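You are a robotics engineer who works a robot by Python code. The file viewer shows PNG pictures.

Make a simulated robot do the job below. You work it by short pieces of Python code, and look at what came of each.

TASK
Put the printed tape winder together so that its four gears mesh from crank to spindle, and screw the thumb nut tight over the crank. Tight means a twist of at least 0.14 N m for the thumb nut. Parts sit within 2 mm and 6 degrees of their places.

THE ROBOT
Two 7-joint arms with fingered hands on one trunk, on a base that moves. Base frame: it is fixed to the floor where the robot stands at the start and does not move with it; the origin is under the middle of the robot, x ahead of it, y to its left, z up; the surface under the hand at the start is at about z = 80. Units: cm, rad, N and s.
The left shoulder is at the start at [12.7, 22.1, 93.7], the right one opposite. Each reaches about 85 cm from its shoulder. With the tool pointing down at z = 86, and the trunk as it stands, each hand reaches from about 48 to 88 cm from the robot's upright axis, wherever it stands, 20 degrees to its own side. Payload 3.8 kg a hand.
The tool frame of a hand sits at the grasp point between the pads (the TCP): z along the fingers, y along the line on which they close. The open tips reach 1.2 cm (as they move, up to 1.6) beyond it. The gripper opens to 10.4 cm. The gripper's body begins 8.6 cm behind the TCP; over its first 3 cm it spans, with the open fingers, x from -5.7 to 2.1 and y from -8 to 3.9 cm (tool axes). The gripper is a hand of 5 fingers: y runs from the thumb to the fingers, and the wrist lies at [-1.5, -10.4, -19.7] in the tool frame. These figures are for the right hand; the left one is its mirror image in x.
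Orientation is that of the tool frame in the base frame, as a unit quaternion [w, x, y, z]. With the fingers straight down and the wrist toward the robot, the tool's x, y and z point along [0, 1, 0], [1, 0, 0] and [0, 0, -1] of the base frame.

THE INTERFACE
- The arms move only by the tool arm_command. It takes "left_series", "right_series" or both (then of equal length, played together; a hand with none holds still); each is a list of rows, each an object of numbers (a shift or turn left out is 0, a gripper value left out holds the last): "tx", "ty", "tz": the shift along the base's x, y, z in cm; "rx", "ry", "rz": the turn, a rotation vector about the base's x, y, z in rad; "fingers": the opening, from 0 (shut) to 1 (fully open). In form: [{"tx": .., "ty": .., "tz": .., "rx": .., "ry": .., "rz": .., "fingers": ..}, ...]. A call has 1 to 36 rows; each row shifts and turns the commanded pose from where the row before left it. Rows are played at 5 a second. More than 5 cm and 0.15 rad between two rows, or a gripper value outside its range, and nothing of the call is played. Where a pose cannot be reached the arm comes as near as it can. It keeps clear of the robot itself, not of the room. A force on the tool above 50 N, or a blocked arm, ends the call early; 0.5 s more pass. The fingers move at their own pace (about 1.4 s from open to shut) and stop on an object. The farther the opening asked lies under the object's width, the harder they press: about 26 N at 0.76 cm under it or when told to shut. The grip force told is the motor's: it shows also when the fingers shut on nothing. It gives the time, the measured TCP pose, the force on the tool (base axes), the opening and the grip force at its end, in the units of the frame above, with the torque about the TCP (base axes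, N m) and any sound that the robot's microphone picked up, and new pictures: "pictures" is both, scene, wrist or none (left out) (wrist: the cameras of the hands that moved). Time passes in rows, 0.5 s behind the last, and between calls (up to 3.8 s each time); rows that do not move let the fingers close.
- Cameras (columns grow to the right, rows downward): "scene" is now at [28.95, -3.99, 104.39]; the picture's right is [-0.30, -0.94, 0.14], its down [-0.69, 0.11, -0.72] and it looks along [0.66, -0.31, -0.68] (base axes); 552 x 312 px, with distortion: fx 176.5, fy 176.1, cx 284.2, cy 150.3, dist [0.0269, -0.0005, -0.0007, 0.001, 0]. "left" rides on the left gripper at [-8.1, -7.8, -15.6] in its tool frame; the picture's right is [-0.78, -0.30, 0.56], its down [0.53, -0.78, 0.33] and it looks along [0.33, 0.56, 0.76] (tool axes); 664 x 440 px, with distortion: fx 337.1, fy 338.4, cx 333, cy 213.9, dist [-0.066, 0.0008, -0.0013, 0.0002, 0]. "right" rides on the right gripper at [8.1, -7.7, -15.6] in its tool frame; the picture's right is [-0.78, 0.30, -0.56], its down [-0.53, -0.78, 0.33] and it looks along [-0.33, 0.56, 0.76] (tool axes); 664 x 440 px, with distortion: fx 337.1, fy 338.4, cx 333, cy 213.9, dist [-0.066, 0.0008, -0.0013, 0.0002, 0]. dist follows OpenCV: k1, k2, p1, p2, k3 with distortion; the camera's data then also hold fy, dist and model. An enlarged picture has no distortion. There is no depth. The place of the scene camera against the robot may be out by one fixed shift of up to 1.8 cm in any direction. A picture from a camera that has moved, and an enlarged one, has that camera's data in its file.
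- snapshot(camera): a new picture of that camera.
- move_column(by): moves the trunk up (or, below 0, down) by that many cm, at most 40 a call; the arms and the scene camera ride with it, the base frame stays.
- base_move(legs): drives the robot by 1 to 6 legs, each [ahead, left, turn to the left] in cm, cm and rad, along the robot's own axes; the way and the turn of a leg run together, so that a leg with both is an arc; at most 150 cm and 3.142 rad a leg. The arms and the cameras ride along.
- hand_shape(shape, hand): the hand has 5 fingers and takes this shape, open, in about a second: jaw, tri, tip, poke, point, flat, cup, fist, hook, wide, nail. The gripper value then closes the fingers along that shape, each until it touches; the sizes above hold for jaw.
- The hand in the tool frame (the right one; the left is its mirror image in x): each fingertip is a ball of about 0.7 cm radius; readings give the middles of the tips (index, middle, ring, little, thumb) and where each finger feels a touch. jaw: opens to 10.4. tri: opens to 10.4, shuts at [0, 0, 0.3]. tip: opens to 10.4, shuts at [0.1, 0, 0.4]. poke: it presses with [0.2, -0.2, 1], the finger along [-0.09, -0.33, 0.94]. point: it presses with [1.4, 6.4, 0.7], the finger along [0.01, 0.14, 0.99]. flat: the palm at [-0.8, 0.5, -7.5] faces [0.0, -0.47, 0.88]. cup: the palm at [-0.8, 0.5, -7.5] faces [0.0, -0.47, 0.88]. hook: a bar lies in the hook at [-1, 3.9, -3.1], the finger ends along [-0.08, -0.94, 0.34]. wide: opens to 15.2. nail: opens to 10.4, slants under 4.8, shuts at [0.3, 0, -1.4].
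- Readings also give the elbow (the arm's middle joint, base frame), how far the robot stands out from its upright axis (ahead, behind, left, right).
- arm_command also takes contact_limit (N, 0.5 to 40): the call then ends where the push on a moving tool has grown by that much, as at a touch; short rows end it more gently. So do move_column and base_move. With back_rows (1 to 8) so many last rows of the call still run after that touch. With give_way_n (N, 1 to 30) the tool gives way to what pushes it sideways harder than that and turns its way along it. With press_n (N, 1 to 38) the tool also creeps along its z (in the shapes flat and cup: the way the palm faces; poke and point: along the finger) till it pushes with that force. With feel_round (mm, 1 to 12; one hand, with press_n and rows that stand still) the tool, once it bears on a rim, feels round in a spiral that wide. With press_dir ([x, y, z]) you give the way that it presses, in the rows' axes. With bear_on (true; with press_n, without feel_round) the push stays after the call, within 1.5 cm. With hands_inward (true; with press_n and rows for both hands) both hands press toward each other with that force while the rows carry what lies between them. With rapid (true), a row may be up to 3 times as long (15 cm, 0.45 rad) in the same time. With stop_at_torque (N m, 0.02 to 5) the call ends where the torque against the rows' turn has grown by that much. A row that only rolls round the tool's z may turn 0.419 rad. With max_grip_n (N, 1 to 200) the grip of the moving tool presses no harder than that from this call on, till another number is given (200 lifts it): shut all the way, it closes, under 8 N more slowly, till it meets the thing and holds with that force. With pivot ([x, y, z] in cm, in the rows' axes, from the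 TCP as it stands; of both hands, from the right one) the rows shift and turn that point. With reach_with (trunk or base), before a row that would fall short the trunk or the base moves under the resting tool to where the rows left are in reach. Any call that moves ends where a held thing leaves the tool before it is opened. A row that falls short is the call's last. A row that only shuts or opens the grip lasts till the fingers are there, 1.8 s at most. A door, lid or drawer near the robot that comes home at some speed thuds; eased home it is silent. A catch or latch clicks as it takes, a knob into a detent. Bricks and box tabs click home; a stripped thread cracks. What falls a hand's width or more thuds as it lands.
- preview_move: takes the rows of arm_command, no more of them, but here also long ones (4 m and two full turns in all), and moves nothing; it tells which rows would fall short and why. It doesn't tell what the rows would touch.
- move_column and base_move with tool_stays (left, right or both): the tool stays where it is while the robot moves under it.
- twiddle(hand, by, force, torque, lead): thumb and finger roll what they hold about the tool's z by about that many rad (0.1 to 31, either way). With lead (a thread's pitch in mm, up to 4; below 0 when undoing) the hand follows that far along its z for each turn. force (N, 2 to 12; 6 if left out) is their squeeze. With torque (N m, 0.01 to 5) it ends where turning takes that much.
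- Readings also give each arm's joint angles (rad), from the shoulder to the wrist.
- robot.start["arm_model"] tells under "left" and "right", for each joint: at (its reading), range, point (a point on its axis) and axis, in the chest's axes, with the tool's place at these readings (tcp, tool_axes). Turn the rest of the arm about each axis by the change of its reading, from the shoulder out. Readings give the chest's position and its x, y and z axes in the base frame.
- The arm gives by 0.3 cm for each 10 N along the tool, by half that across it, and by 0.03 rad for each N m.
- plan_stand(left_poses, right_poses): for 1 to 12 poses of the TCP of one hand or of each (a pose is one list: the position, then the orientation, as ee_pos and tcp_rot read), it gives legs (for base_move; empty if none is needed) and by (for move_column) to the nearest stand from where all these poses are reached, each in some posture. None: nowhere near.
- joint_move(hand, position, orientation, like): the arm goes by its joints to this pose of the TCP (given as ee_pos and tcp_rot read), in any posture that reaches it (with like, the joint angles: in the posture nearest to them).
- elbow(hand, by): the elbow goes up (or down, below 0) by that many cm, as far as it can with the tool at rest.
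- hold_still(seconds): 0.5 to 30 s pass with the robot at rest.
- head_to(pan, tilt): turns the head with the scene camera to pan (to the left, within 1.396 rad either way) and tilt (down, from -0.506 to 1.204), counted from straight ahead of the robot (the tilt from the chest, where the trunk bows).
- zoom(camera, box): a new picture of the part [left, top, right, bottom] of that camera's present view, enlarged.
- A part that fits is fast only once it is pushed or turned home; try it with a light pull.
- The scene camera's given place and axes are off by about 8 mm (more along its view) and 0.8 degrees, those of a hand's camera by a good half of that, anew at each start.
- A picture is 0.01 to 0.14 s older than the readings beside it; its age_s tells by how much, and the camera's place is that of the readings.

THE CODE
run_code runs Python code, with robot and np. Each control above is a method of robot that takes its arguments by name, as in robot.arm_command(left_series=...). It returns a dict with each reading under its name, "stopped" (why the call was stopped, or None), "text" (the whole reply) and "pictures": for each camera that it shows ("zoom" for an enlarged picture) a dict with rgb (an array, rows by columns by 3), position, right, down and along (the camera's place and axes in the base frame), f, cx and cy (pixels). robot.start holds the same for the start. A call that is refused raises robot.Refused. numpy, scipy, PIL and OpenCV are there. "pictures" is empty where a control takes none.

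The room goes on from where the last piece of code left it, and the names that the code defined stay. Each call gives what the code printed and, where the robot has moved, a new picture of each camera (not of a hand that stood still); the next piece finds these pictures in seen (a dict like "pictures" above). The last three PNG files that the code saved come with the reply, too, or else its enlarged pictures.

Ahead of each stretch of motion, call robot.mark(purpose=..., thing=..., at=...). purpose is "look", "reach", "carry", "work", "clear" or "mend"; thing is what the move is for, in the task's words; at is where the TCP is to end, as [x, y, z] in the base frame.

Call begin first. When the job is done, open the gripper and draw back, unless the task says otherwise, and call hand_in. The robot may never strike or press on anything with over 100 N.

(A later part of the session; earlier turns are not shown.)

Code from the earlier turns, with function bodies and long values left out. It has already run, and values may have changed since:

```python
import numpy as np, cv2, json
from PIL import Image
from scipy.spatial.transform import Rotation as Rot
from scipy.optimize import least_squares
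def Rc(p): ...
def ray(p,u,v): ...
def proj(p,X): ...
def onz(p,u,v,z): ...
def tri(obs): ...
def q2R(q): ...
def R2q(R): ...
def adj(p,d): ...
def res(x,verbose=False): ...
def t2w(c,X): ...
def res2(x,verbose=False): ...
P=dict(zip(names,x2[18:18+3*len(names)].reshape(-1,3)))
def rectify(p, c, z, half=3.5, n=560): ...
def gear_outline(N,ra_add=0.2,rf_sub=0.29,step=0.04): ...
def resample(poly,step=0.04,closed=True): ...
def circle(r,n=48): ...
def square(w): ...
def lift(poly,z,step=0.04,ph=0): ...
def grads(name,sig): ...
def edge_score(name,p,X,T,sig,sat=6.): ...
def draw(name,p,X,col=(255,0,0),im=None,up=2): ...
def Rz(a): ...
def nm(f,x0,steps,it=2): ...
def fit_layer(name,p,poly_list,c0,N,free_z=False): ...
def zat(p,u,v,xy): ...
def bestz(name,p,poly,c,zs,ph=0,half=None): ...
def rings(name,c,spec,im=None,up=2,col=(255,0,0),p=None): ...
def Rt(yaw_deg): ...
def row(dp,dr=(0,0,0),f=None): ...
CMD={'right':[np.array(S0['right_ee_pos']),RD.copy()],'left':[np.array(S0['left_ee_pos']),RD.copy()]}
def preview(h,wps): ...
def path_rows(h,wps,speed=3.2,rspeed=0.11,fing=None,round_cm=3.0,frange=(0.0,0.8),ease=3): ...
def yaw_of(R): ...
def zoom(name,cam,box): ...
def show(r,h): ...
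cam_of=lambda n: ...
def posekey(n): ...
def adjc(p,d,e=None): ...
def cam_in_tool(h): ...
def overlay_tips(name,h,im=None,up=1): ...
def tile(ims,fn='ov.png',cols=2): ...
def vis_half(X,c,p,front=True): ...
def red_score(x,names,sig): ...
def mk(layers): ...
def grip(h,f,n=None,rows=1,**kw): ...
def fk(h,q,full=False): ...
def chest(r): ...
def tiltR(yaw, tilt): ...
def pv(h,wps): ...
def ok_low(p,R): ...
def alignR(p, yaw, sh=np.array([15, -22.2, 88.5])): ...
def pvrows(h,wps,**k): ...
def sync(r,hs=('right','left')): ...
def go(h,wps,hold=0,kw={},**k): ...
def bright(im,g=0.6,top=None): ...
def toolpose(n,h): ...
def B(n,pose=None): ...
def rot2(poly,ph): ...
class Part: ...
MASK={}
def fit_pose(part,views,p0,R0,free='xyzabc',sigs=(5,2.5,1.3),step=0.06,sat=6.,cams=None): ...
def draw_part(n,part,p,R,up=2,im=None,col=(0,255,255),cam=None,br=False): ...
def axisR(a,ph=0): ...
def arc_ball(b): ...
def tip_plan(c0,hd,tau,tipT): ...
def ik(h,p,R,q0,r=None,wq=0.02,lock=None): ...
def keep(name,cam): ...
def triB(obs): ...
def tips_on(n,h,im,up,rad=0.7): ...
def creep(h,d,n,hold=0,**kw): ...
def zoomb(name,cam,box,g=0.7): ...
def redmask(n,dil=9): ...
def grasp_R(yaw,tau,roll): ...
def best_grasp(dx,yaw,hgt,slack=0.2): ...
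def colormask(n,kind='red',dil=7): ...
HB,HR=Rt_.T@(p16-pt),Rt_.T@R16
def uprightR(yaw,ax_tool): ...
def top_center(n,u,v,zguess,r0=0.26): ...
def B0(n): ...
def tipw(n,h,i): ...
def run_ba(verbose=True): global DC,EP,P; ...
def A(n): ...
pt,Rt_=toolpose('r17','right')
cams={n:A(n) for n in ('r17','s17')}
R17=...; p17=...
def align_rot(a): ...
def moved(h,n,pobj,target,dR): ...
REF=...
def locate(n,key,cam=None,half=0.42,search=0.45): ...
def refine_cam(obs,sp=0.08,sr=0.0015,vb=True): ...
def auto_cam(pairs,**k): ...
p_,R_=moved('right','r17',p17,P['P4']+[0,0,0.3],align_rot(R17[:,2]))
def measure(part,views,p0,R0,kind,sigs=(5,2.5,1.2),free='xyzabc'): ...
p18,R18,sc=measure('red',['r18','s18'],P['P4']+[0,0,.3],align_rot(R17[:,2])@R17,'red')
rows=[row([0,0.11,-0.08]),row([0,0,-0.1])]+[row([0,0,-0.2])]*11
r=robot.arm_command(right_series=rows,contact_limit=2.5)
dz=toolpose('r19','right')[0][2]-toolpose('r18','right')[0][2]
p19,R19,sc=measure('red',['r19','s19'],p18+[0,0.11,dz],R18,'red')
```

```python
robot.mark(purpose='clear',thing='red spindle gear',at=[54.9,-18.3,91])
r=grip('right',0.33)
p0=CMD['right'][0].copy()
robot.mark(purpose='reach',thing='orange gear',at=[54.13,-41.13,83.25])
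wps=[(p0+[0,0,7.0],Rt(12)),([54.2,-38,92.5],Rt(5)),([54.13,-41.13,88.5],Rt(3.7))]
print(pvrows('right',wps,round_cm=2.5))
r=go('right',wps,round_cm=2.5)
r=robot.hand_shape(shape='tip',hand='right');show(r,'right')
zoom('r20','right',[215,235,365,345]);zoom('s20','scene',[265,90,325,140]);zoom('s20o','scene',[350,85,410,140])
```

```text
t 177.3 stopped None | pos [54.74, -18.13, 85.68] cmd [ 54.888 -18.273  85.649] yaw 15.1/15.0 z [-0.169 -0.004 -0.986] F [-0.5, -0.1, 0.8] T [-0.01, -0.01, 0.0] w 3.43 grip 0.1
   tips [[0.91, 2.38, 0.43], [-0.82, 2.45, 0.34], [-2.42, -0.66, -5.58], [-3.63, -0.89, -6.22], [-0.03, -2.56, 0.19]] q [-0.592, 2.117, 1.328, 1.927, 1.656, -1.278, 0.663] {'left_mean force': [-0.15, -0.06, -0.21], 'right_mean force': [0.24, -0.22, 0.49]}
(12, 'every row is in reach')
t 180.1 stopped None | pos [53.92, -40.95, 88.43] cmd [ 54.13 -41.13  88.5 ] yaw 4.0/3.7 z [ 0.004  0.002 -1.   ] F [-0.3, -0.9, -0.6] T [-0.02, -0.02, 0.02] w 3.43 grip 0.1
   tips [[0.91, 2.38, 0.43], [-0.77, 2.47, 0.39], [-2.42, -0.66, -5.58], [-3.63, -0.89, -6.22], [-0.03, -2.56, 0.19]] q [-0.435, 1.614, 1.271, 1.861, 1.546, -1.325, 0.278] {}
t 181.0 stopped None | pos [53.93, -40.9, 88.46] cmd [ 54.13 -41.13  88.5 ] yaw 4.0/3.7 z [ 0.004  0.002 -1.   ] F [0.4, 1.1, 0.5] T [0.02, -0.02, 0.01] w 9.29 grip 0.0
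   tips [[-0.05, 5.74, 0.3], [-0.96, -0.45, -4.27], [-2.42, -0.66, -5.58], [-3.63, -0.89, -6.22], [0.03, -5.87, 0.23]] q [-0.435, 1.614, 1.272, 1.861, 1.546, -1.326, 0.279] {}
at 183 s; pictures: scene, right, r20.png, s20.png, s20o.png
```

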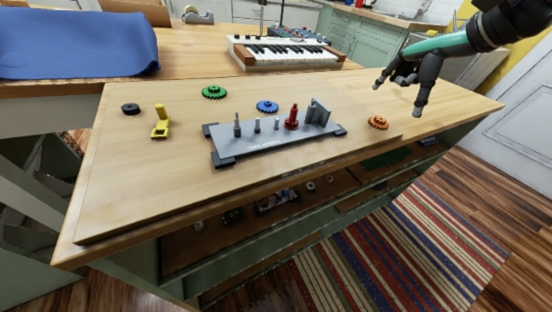

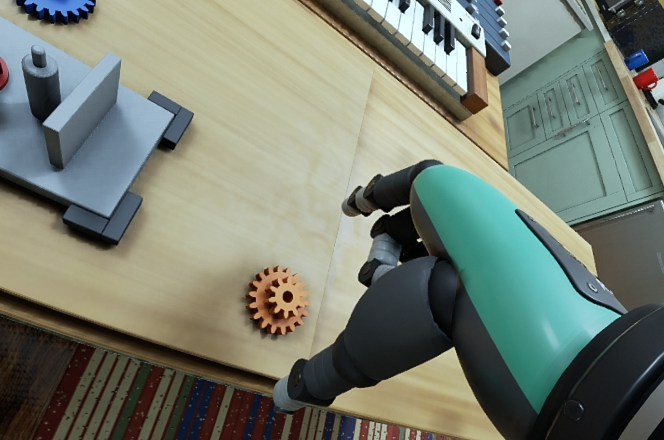

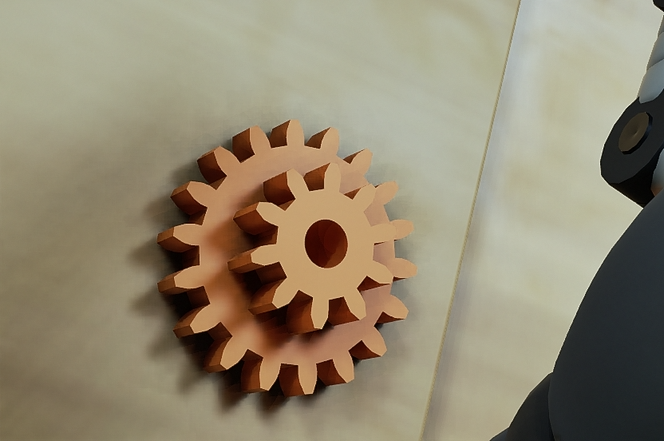

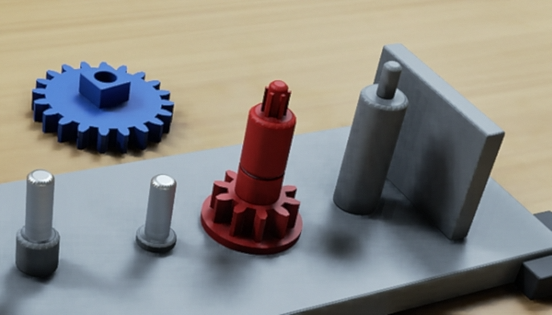

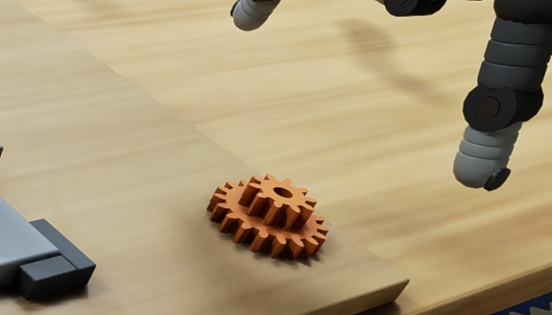

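```python
def phase(R): return np.degrees(np.arctan2(R[1,0],R[0,0]))
auto_cam([('s20','P2'),('s20','P3'),('s20','pin')])
pR,RR,sc=measure('red',['s20'],p19,Rz(np.radians(phase(R19))),'red',sigs=(3,1.5,1.1),free='xyzc');print('red',pR,phase(RR)%36,phase(R19)%36,sc)
ZB=81.35
pO,RO,sc=measure('or',['r20'],[54.13,-41.13,ZB],Rz(0.204),'or',sigs=(8,4,2,1.2),free='xyc');pt,Rt_=toolpose('r20','right');print('or',pO,phase(RO),sc,'tool',pt,Rt_.T@(pO-pt))
pO2,RO2,sc=measure('or',['r20'],pO,RO,'or',sigs=(2,1.2),free='xyzc');print('free z',pO2,sc)
pO3,RO3,sc=measure('or',['r20','s20o'],pO,RO,'or',sigs=(4,2,1.2),free='xyzc');print('two views',pO3,sc)
Image.fromarray(draw_part('r20','or',pO,RO,cam=A('r20'))).save('ov.png')
TH=lambda a,b: np.degrees(np.arctan2(*(P[b]-P[a])[1::-1]))
def mesh_phase(phase_fixed,Nf,Nn,th):
    """tooth phase of the new gear; th: direction from the new gear's post to the fixed gear's"""
    pf=360/Nf;d=(phase_fixed-(th+180)+pf/2)%pf-pf/2;pn=360/Nn
    return (th-d*Nf/Nn+pn/2)%pn
want=mesh_phase(phase(RR),10,18,TH('P3','P4'));print('orange wanted',want,'turn',(want-phase(RO))%20)
```

```text
no match s20 P3 0.57
  cam s20 [0.015 0.018 0.015] [-0.001 -0.014  0.016] res [-0.   0.  -0.  -0.1]
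red [ 54.474 -17.841  82.878] 24.110740886560016 23.9581246146979 0.7131637486860173
or [ 54.121 -41.098  81.35 ] 11.88997141912626 0.7553649228913205 tool [ 53.918 -40.967  88.479] [-0.157  0.167  7.129]
free z [ 54.131 -41.107  81.322] 0.7549593035147727
two views [ 54.108 -41.081  81.399] 0.7389849277115537
orange wanted 12.73424642606534 turn 0.8442750069390801
at 183 s; pictures: ov.png
```

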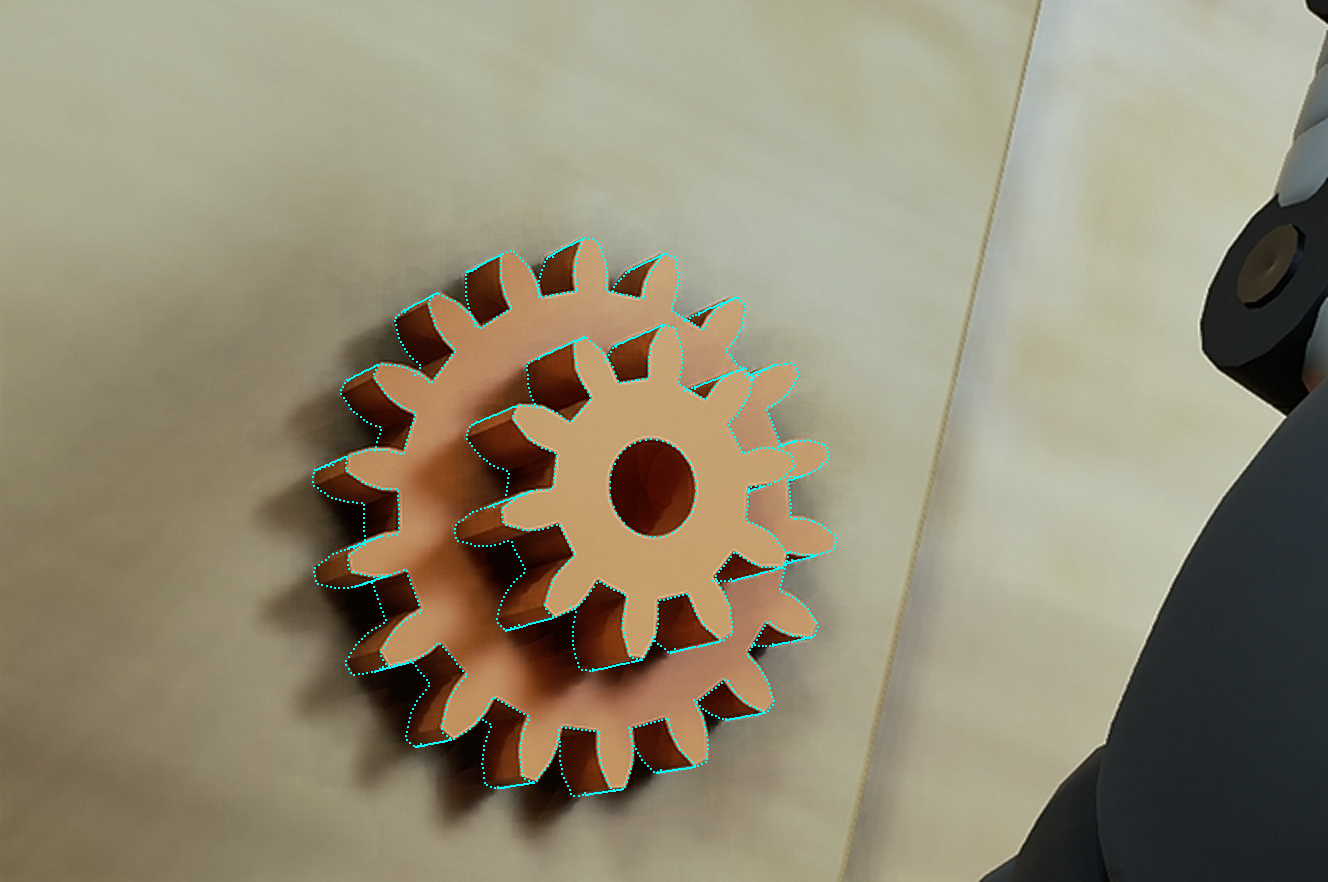

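```python
def to_tool(h,n,target): return CMD[h][0]+(np.array(target)-toolpose(n,h)[0])
yawO=phase(RO)+np.degrees(0.378-0.204)-18;print(yawO)
gO=to_tool('right','r20',[pO[0]+0.04,pO[1]-0.03,83.25])
r=go('right',[(gO+[0,0,0.3],Rt(yawO-0.3))],speed=1.2,fing=0.39,frange=(0,1))
r=creep('right',[0,0,-0.35],4,hold=1,contact_limit=2)
zoom('r21','right',[255,210,375,340]);zoom('s21o','scene',[350,95,410,140])
p21,R21,sc=measure('or',['r21'],pO,RO,'or',sigs=(6,3,1.2),free='xyzc');pt,Rt_=toolpose('r21','right');print(p21,phase(R21),sc,'in tool',Rt_.T@(p21-pt))
Image.fromarray(tips_on('r21','right',draw_part('r21','or',p21,R21),2)).save('ov.png')
```

```text
3.8594370544025836
t 187.1 stopped None | pos [54.3, -41.25, 83.62] cmd [ 54.374 -41.291  83.571] yaw 4.0/3.6 z [ 0.004  0.002 -1.   ] F [-0.4, 0.2, 0.3] T [0.01, -0.01, 0.01] w 3.88 grip 0.1
   tips [[-0.02, 2.71, 0.38], [-0.86, -0.39, -4.72], [-2.5, -0.82, -5.46], [-3.66, -0.82, -6.21], [0.04, -2.85, 0.34]] q [-0.482, 1.567, 1.192, 1.902, 1.491, -1.211, 0.281] {}
t 188.2 stopped None | pos [54.28, -41.2, 83.13] cmd [ 54.374 -41.291  83.221] yaw 4.0/3.6 z [ 0.004  0.002 -1.   ] F [0.2, 0.7, 0.2] T [0.01, 0.0, 0.0] w 3.88 grip 0.1
   tips [[-0.02, 2.71, 0.38], [-0.86, -0.39, -4.72], [-2.49, -0.71, -5.5], [-3.66, -0.82, -6.21], [0.04, -2.85, 0.34]] q [-0.485, 1.562, 1.185, 1.911, 1.484, -1.203, 0.288] {}
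[ 54.075 -41.127  81.29 ] 11.908207272827733 0.6562235350239911 in tool [ 0.034 -0.167  1.835]
at 188 s; pictures: scene, right, r21.png, s21o.png, ov.png
```

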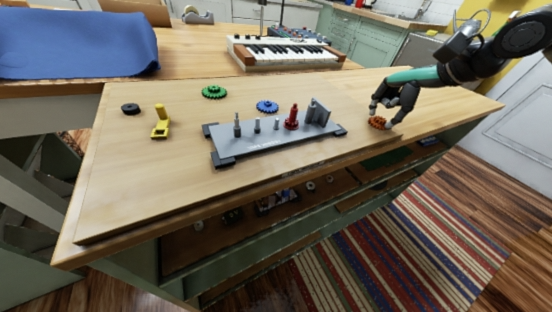

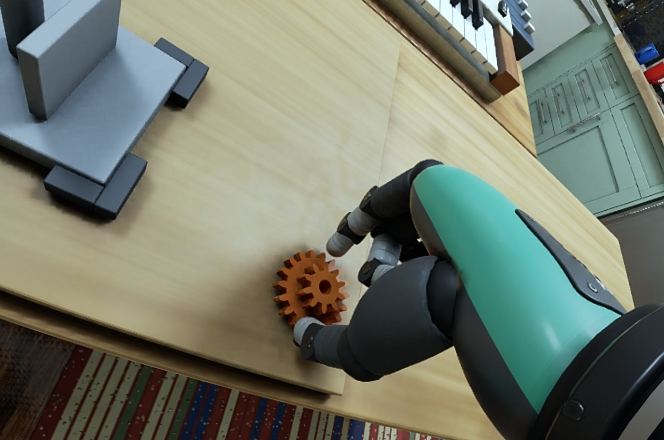

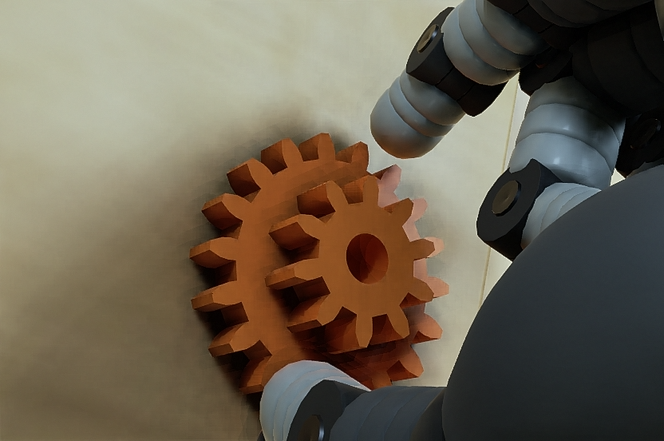

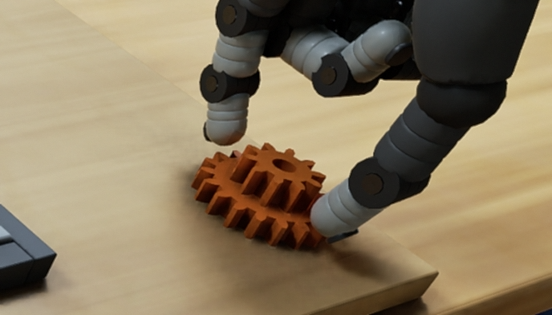

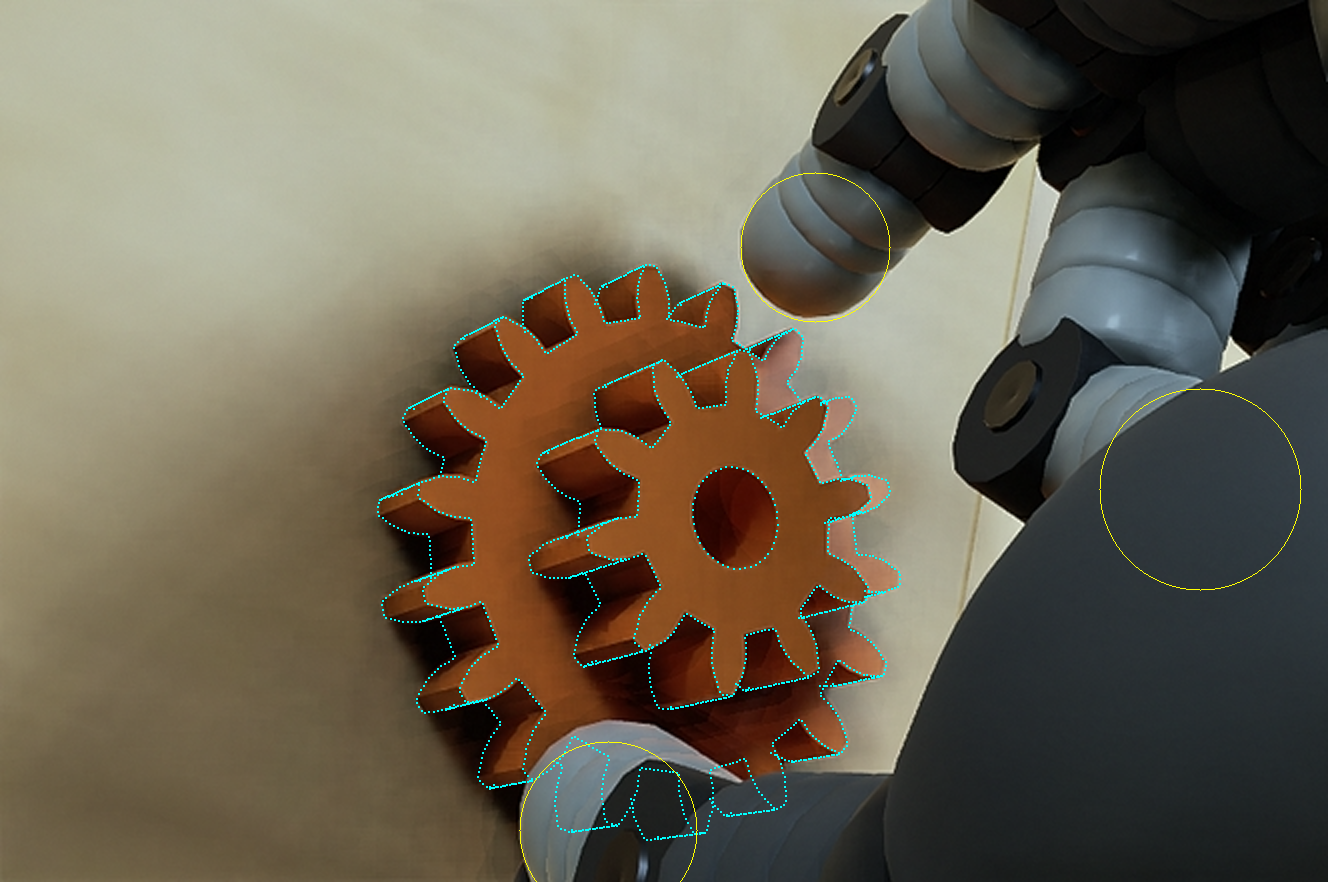

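```python
d=np.array([-0.1,0.0,0.05]);CMD['right'][0]=CMD['right'][0]+d
r=robot.arm_command(right_series=[row(d,f=0.0),row([0,0,0],f=0.0)],max_grip_n=3);show(r,'right')
if r['right_grip_force']<2: r=grip('right',0.0,3)
zoom('r22','right',[255,210,375,340]);zoom('s22o','scene',[350,95,410,140])
p22,R22,sc=measure('or',['r22'],p21,R21,'or',sigs=(6,3,1.2));pt,Rt_=toolpose('r22','right');print(p22,phase(R22),R22[:,2],sc,'in tool',Rt_.T@(p22-pt))
Image.fromarray(tips_on('r22','right',draw_part('r22','or',p22,R22),2)).save('ov.png')
```

```text
t 189.1 stopped None | pos [54.19, -41.13, 83.27] cmd [ 54.274 -41.291  83.271] yaw 4.0/3.6 z [ 0.004  0.002 -1.   ] F [-0.6, 0.8, 0.8] T [0.03, -0.01, -0.01] w 2.46 grip 3.2
   tips [[-0.07, 1.93, 0.38], [-0.87, -0.42, -4.79], [-2.48, -0.62, -5.67], [-3.6, -0.78, -6.36], [0.0, -2.04, 0.29]] q [-0.483, 1.56, 1.187, 1.915, 1.484, -1.204, 0.288] {'right_touch': [[0.12, 1.66, 0.7], None, None, None, [0.03, -1.44, 0.32]]}
[ 54.185 -41.083  81.355] 11.872379770195591 [0.004 0.005 1.   ] 0.6446193816865949 in tool [ 0.063 -0.033  1.869]
at 189 s; pictures: scene, right, r22.png, s22o.png, ov.png
```

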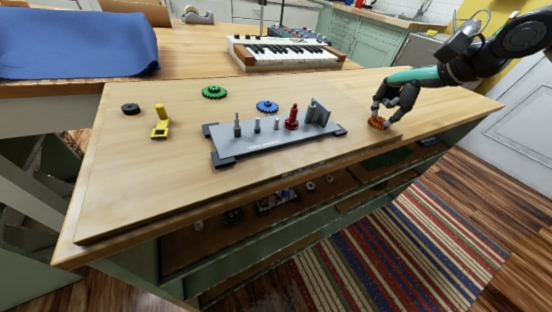

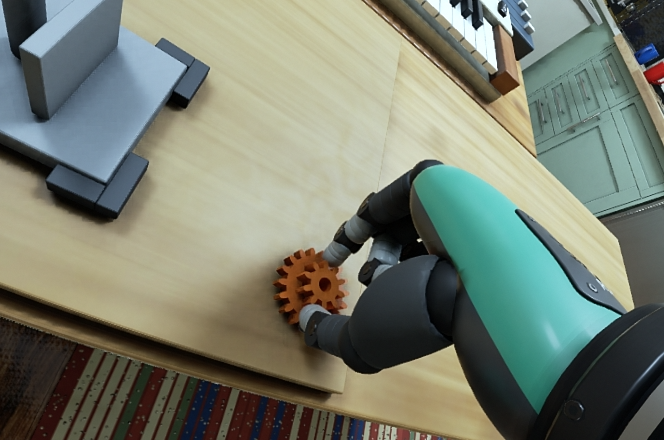

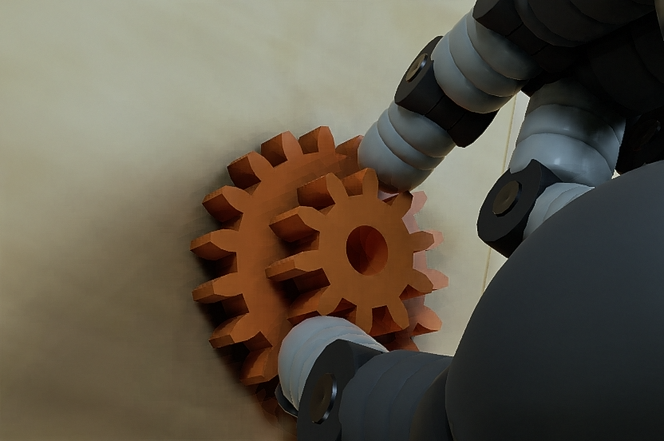

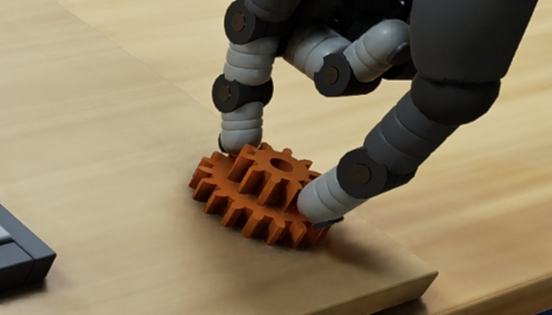

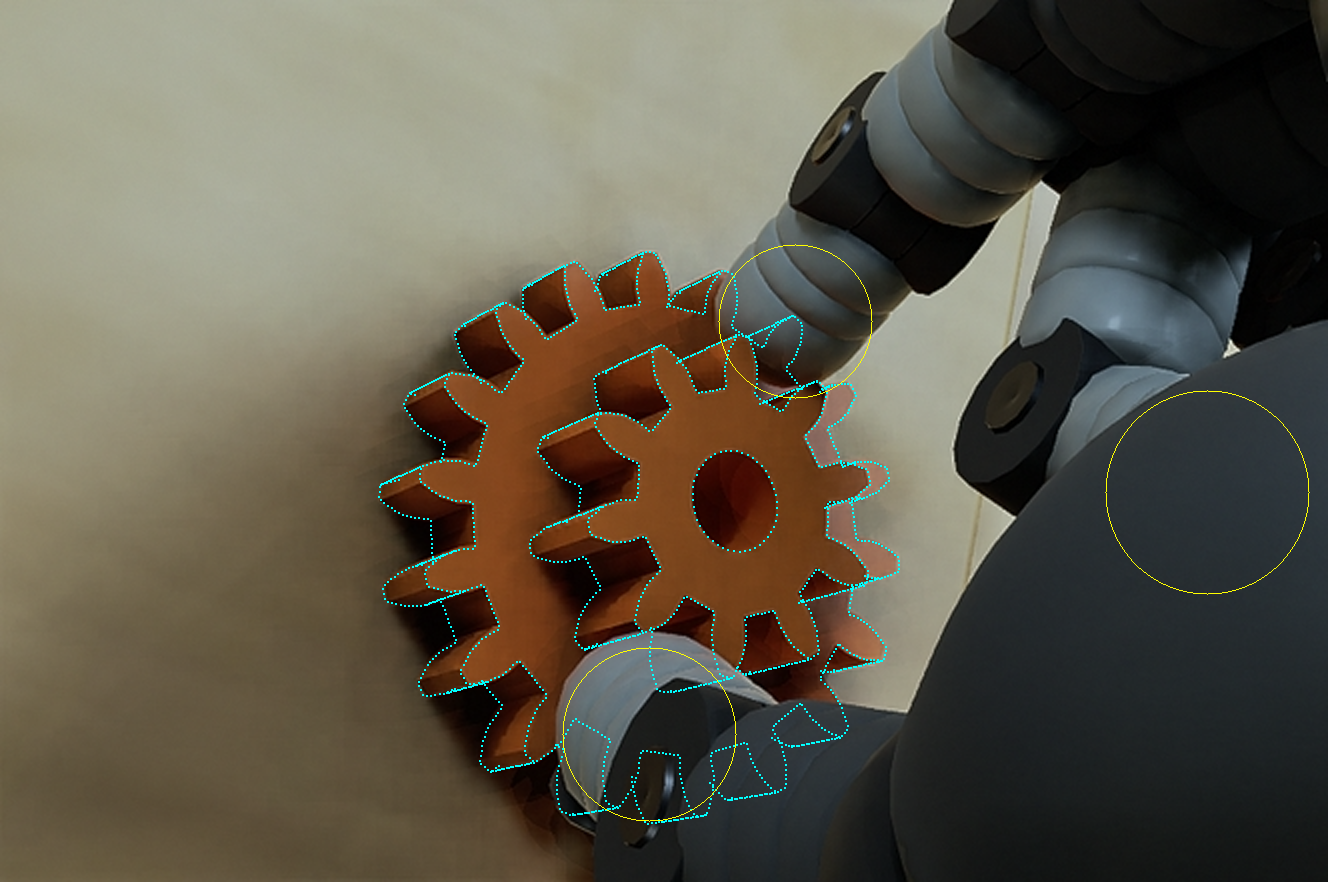

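```python
turn=(want-phase(R22))%20+20 if (want-phase(R22))%20<5 else (want-phase(R22))%20;print(turn)
dR=Rz(np.radians(turn));u32=(P['P2']-P['P3'])*[1,1,0];u32/=np.linalg.norm(u32)
ph_,Rh=moved('right','r22',p22,P['P3']+0.25*u32+[0,0,0.6],dR)
robot.mark(purpose='carry',thing='orange gear',at=[54.24,-14.53,84.7])
p0=CMD['right'][0]
wps=[(p0+[0,0,5],None),([54.3,-31,92],Rt(10)),([ph_[0],ph_[1]+0.3,92],Rh),(ph_,Rh)]
print(pvrows('right',wps,round_cm=2.2,speed=2.8))
r=go('right',wps,round_cm=2.2,speed=2.8)
zoom('r23','right',[250,215,390,345]);zoom('s23','scene',[245,90,325,140]);zoom('r23p','right',[130,130,290,300])
auto_cam([('r23p','P1'),('r23p','P2')]);auto_cam([('s23','P2'),('s23','pin')])
p23,R23,sc=measure('or',['r23','s23'],P['P3']+0.25*u32+[0,0,0.6],dR@R22,'or',sigs=(10,5,2.5,1.2));print(p23-P['P3'],phase(R23)%20,R23[:,2],sc)
tile([draw_part('r23','or',p23,R23,cam=A('r23'))[100:800,250:1050],draw_part('s23','or',p23,R23,cam=A('s23'),up=3)[0:800,300:1100]])
```

```text
20.861866655869747
(15, 'every row is in reach')
t 192.5 stopped None | pos [54.39, -14.14, 87.21] cmd [ 54.305 -14.482  87.447] yaw 24.5/24.4 z [ 0.004  0.007 -1.   ] F [-0.9, -0.7, 0.6] T [0.03, 0.0, 0.0] w 2.25 grip 2.6
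   tips [[0.0, 1.81, 0.38], [-0.91, -0.37, -5.28], [-2.5, -0.62, -6.14], [-3.61, -0.75, -6.6], [0.07, -1.99, 0.22]] q [-0.506, 2.117, 1.258, 2.044, 1.602, -1.093, 0.632] {'right_touch': [[-0.02, 1.42, 0.4], None, None, None, [0.02, -1.42, 0.29]]}
  cam r23p [ 0.06  -0.022  0.051] [-0.014 -0.031  0.004] res [-0.5 -0.   1.  -0.1]
  no match s23 P2 0.43
  cam s23 [0.01  0.011 0.005] [ 0.002 -0.006  0.01 ] res [-0.1 -0. ]
[0.195 0.406 0.513] 12.012064660953754 [0.006 0.005 1.   ] 0.7135700834750548
at 193 s; pictures: scene, right, s23.png, r23p.png, ov.png
```

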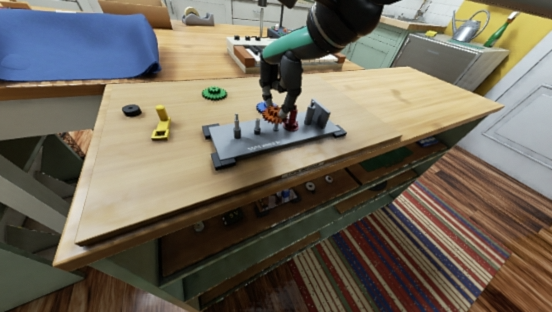

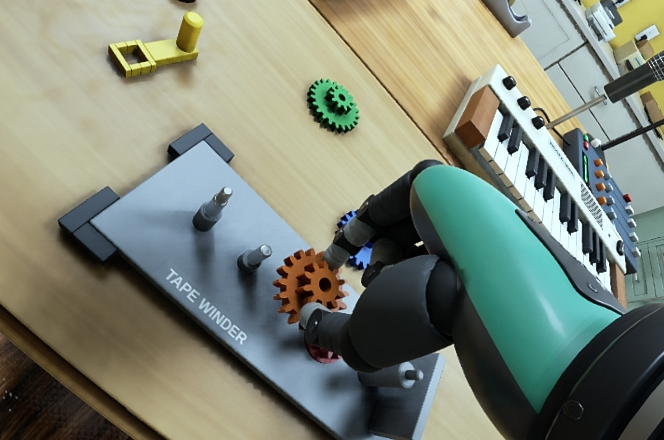

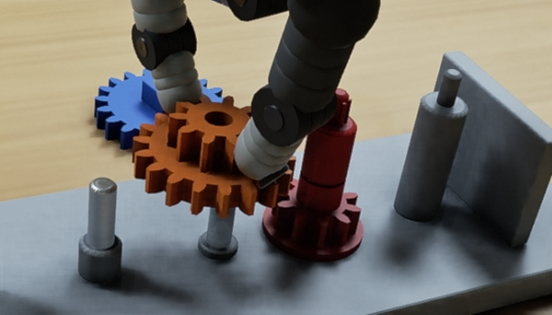

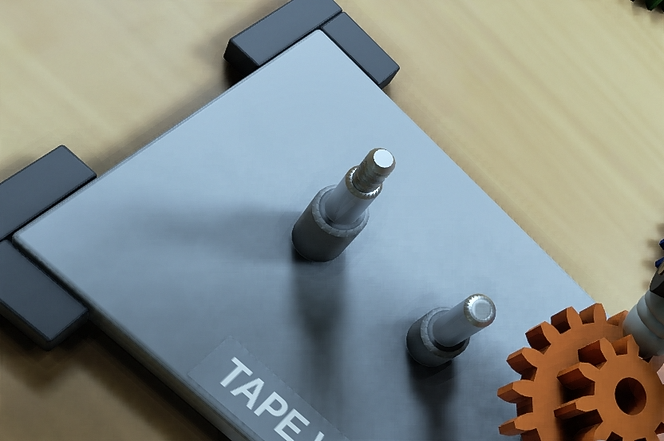

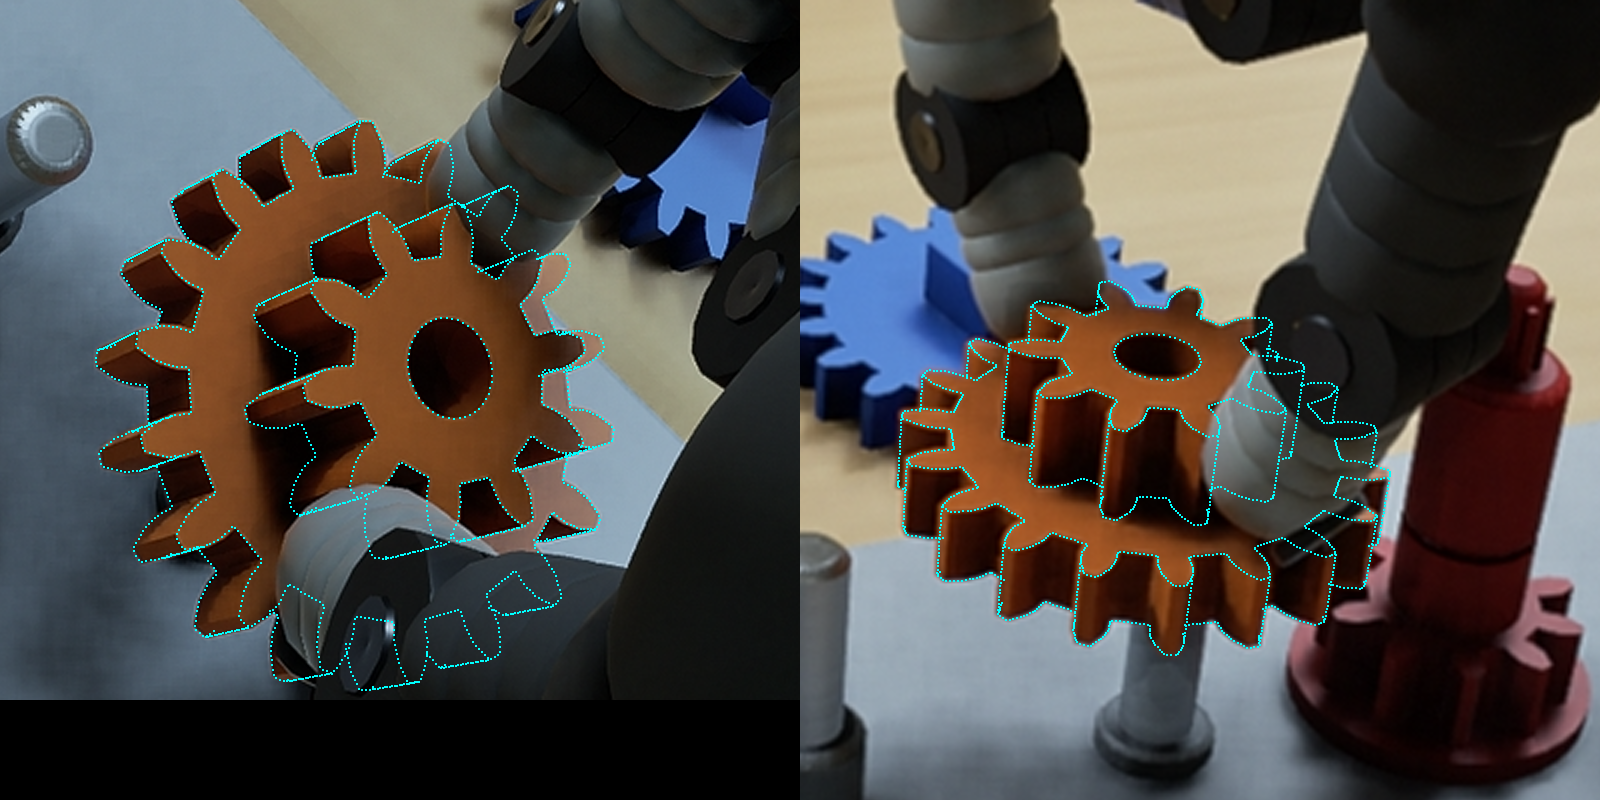

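```python
def dphase(want,have,pitch): return (want-have+pitch/2)%pitch-pitch/2
dR=Rz(np.radians(dphase(want,phase(R23),20)))@align_rot(R23[:,2])
r=go('right',[moved('right','r23',p23,P['P3']+[0,0,0.2],dR)],speed=0.45,rspeed=0.02)
zoom('r24','right',[250,215,390,345]);zoom('s24','scene',[245,90,325,140]);zoom('r24p','right',[130,130,290,300])
REF[('r','P1')]='r23p';REF[('r','P2')]='r23p'
auto_cam([('r24p','P1'),('r24p','P2')]);auto_cam([('s24','pin')])
p24,R24,sc=measure('or',['r24','s24'],P['P3']+[0,0,0.2],dR@R23,'or',sigs=(6,2.5,1.2));print(p24-P['P3'],phase(R24)%20,R24[:,2],sc)
```

```text
t 193.4 stopped None | pos [54.23, -14.66, 87.11] cmd [ 54.1   -14.899  87.134] yaw 25.0/25.1 z [ 0.009  0.004 -1.   ] F [0.3, -0.3, 0.3] T [-0.03, 0.01, 0.0] w 2.25 grip 3.4
   tips [[0.0, 1.81, 0.38], [-0.91, -0.37, -5.28], [-2.5, -0.62, -6.14], [-3.61, -0.75, -6.6], [0.07, -1.99, 0.22]] q [-0.504, 2.093, 1.251, 2.063, 1.593, -1.086, 0.618] {'right_touch': [[-0.02, 1.4, 0.36], None, None, None, [-0.03, -1.39, 0.27]]}
  cam r24p [0.056 0.032 0.021] [ 0.007 -0.024  0.012] res [-0.2  0.2  0.3 -0.4]
  cam s24 [0.015 0.016 0.009] [ 0.002 -0.01   0.014] res [-0.1 -0.1]
[-0.059 -0.061  0.248] 12.463672358560778 [0.    0.008 1.   ] 0.7024320133587368
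at 193 s; pictures: scene, right, r24.png, s24.png, r24p.png
```

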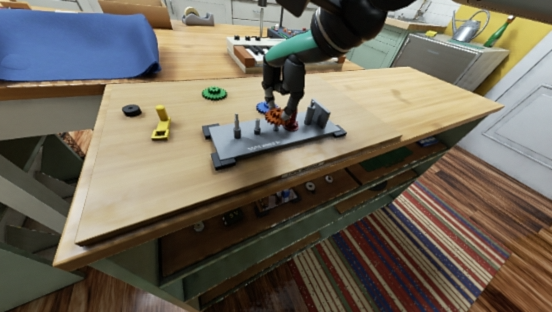

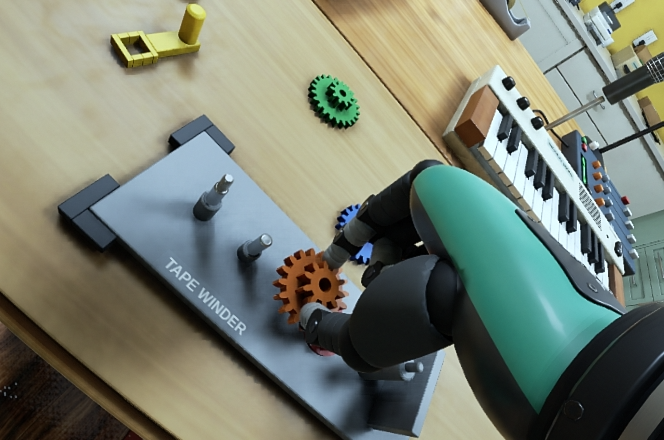

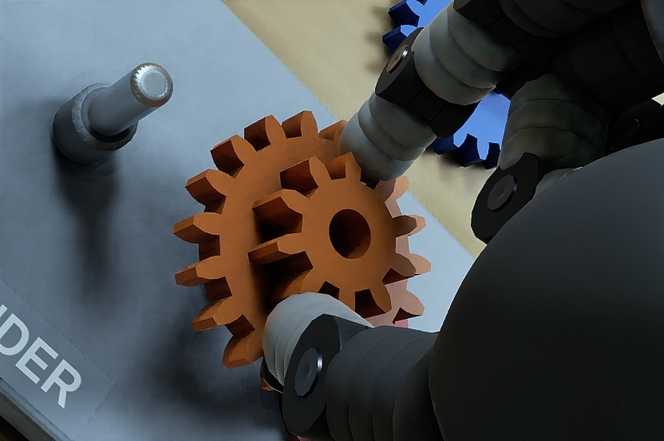

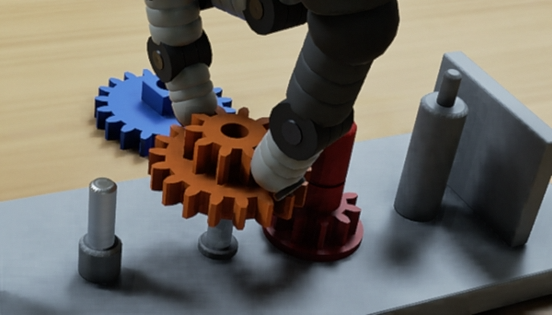

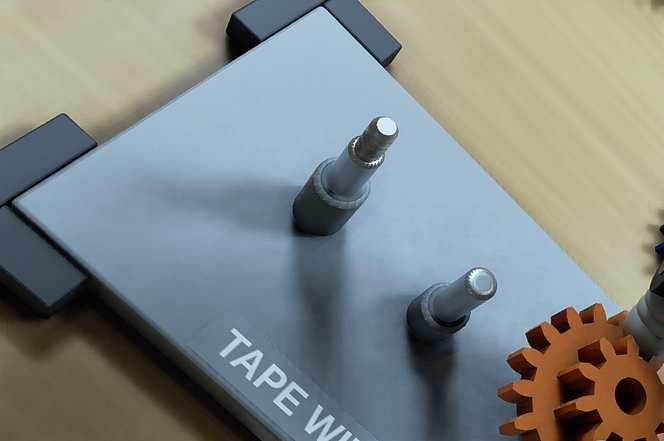

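```python
def insert(h,corr,depth,limit=2.5,step=0.2,**kw):
    n=int(np.ceil((depth-0.16)/step));rows=[row([corr[0],corr[1],-0.06]),row([0,0,-0.1])]+[row([0,0,-(depth-0.16)/n])]*n
    r=robot.arm_command(**{h+'_series':rows},contact_limit=limit,**kw)
    if r['stopped']: sync(r,(h,))
    else: CMD[h][0]=CMD[h][0]+[corr[0],corr[1],-depth]
    show(r,h);return r
r=insert('right',[0.055,0.06],2.38)
zoom('r25','right',[250,215,390,345]);zoom('s25','scene',[245,90,325,140]);zoom('r25p','right',[130,100,290,290])
auto_cam([('r25p','P1'),('r25p','P2')]);auto_cam([('s25','pin')])
dz=toolpose('r25','right')[0][2]-toolpose('r24','right')[0][2]
p25,R25,sc=measure('or',['r25','s25'],p24+[0.05,0.06,dz],R24,'or',sigs=(8,4,2,1.2));print(p25,p25-P['P3'],phase(R25)%20,R25[:,2],sc)
tile([draw_part('r25','or',p25,R25,cam=A('r25'))[100:800,250:1050],draw_part('s25','or',p25,R25,cam=A('s25'),up=3)[100:900,300:1100]])
```

```text
t 196.5 stopped None | pos [54.32, -14.78, 84.75] cmd [ 54.155 -14.839  84.754] yaw 25.0/25.1 z [ 0.009  0.004 -1.   ] F [0.2, 1.0, -0.8] T [-0.02, -0.01, 0.01] w 2.3 grip 2.7
   tips [[0.13, 1.84, 0.36], [-0.91, -0.37, -5.28], [-2.5, -0.62, -6.14], [-3.61, -0.75, -6.6], [0.07, -1.99, 0.22]] q [-0.527, 2.079, 1.232, 2.091, 1.546, -1.056, 0.639] {'right_touch': [[0.02, 1.51, 0.34], None, None, None, [0.02, -1.4, 0.29]]}
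  cam r25p [0.011 0.066 0.021] [ 0.01  -0.011  0.016] res [-0.4  0.   0.4 -0.2]
  cam s25 [ 0.004  0.012 -0.006] [0.006 0.002 0.008] res [-0.1  0. ]
[ 54.194 -14.556  82.944] [-0.047 -0.021 -1.986] 13.28806280106113 [ 0.009 -0.001  1.   ] 0.6709008552845682
at 197 s; pictures: scene, right, s25.png, r25p.png, ov.png
```

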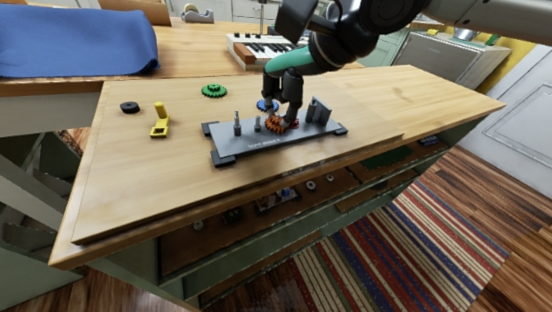

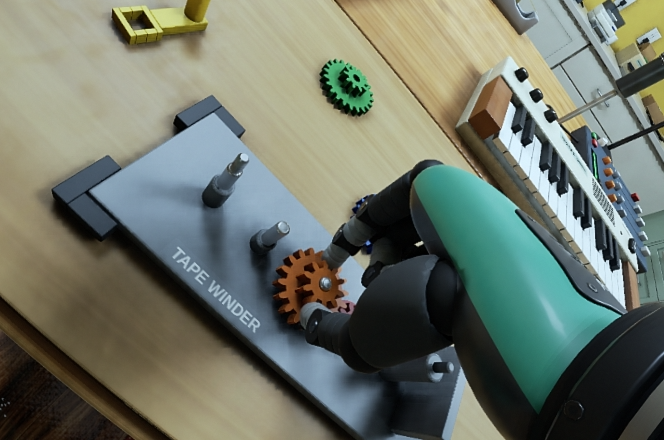

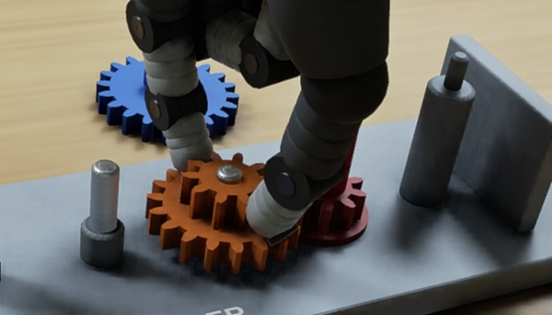

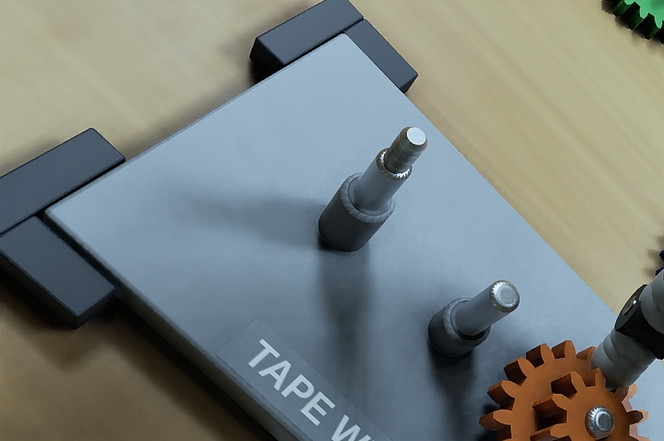

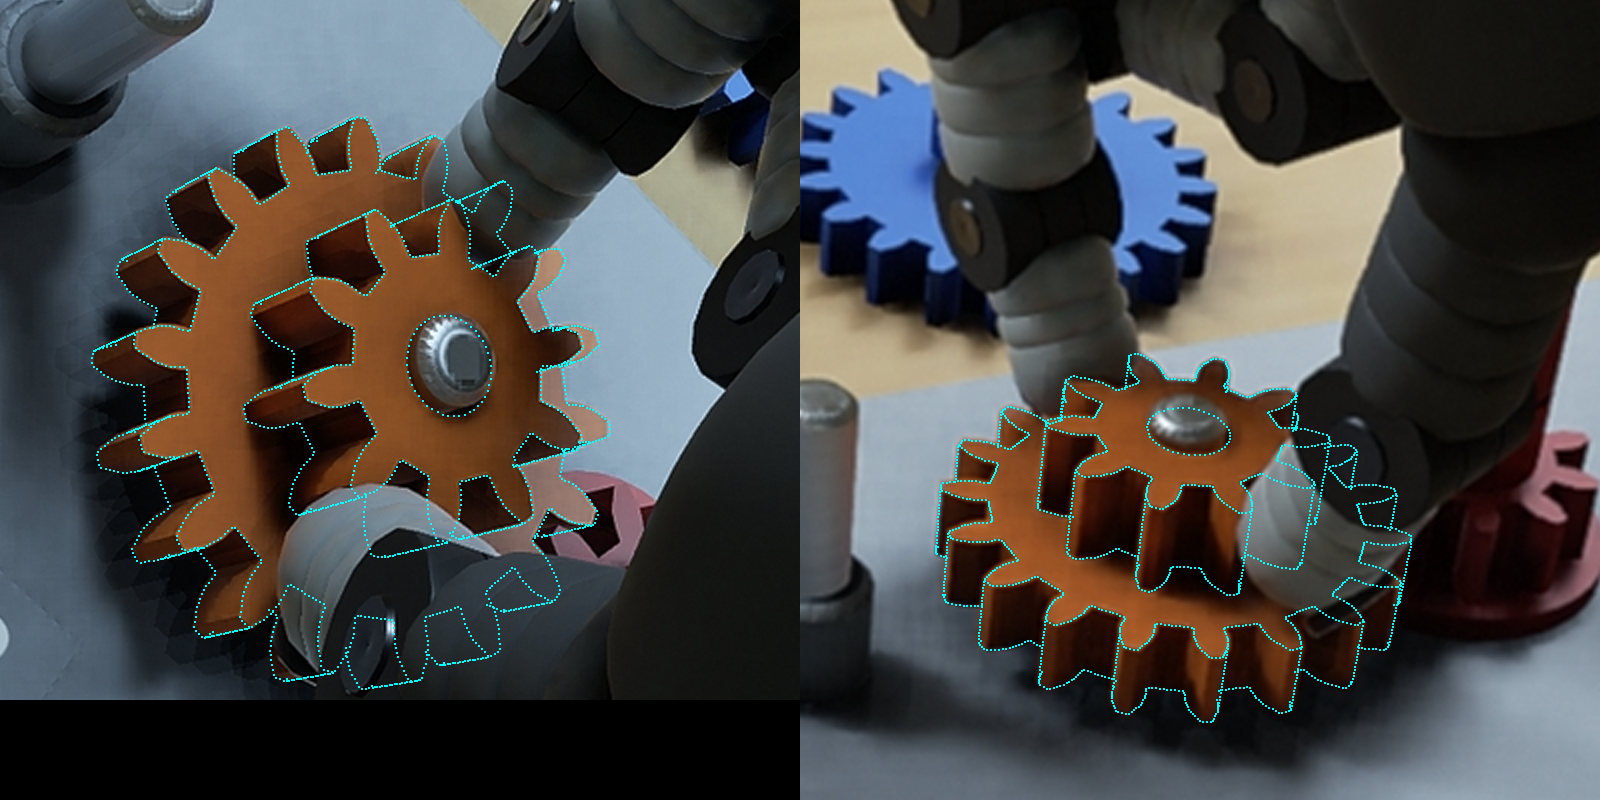

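```python
robot.mark(purpose='clear',thing='orange gear',at=[54.24,-14.53,88])
r=grip('right',0.39)
p0=CMD['right'][0].copy();off=CMD['right'][0]-np.array(r['right_ee_pos'])
robot.mark(purpose='reach',thing='green gear',at=[71.11,-3.49,83.25])
wps=[(p0+[0,0,5.0],None),([70.2,-4.1,89.0],Rt(11)),([71.11,-3.55,86.3],Rt(10.7))]
print(pvrows('right',wps,round_cm=2.2,speed=2.8))
r=go('right',wps,round_cm=2.2,speed=2.8)
zoom('r26','right',[225,225,365,355]);zoom('s26','scene',[250,95,320,145]);zoom('s26g','scene',[180,65,250,110])
auto_cam([('s26','pin')])
pG,RG,sc=measure('green',['r26'],[71.11,-3.49,ZB],Rz(0.243),'green',sigs=(8,4,2,1.2),free='xyc');pt,Rt_=toolpose('r26','right');print('green',pG,phase(RG),sc,'tool',pt,Rt_.T@(pG-pt))
print('free z',measure('green',['r26'],pG,RG,'green',sigs=(2,1.2),free='xyzc')[0])
pO,RO,sc=measure('or',['s26'],[P['P3'][0],P['P3'][1],82.9],Rz(np.radians(phase(R25))),'or',sigs=(3,1.5,1.1),free='zc');print('or',pO,phase(RO),sc)
pR,RR,sc=measure('red',['s26'],[P['P4'][0],P['P4'][1],82.6],Rz(np.radians(phase(R19))),'red',sigs=(3,1.5,1.1),free='zc');print('red',pR,phase(RR)%36,sc)
im=draw_part('s26','or',pO,RO,cam=A('s26'));tile([draw_part('s26','red',pR,RR,cam=A('s26'),im=im),draw_part('r26','green',pG,RG,up=1)],cols=1)
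```

```text
t 198.0 stopped None | pos [54.24, -14.61, 84.79] cmd [ 54.155 -14.839  84.754] yaw 25.0/25.1 z [ 0.011  0.002 -1.   ] F [-1.0, -0.1, 0.7] T [-0.02, -0.03, 0.0] w 3.93 grip 0.1
   tips [[0.07, 2.87, 0.32], [-0.87, -0.37, -4.73], [-2.53, -0.7, -5.54], [-3.76, -0.8, -6.21], [0.03, -2.82, 0.32]] q [-0.525, 2.079, 1.23, 2.093, 1.545, -1.056, 0.641] {'left_mean force': [-0.17, 0.3, -0.02], 'right_mean force': [0.11, 0.45, 0.43]}
(12, 'right hand would fall short: row 9, 10, 11 (row 9: joint 2 at its end (1 is at the shoulder); short by 2.8 cm and 0.035 rad; another posture of the arm reaches the last pose; with reach_with the robot looks for a place from which the rows are in reach)')
t 200.4 stopped None | pos [66.11, -7.03, 88.98] cmd [71.11 -3.55 86.3 ] yaw 14.7/10.7 z [ 0.006  0.008 -1.   ] F [0.7, -0.5, 0.8] T [-0.03, 0.02, 0.02] w 3.96 grip 0.0
   tips [[0.07, 2.87, 0.32], [-0.87, -0.37, -4.73], [-2.53, -0.7, -5.54], [-3.76, -0.8, -6.21], [0.03, -2.82, 0.32]] q [-0.763, 2.559, 1.51, 1.506, 1.457, -1.223, 0.726] {}
  cam s26 [-0.004  0.013 -0.022] [0.012 0.014 0.006] res [-0.1  0.1]
green [71.12  -3.421 81.35 ] 14.012397942777817 0.7549713179286879 tool [66.064 -7.058 89.048] [2.193 5.753 7.756]
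free z [71.082 -3.411 81.414]
or [ 54.241 -14.535  82.916] 34.70126879980998 0.7133694493290389
red [ 54.877 -18.009  82.575] 25.268420890198925 0.6252538487932636
at 200 s; pictures: scene, right, s26.png, s26g.png, ov.png
```

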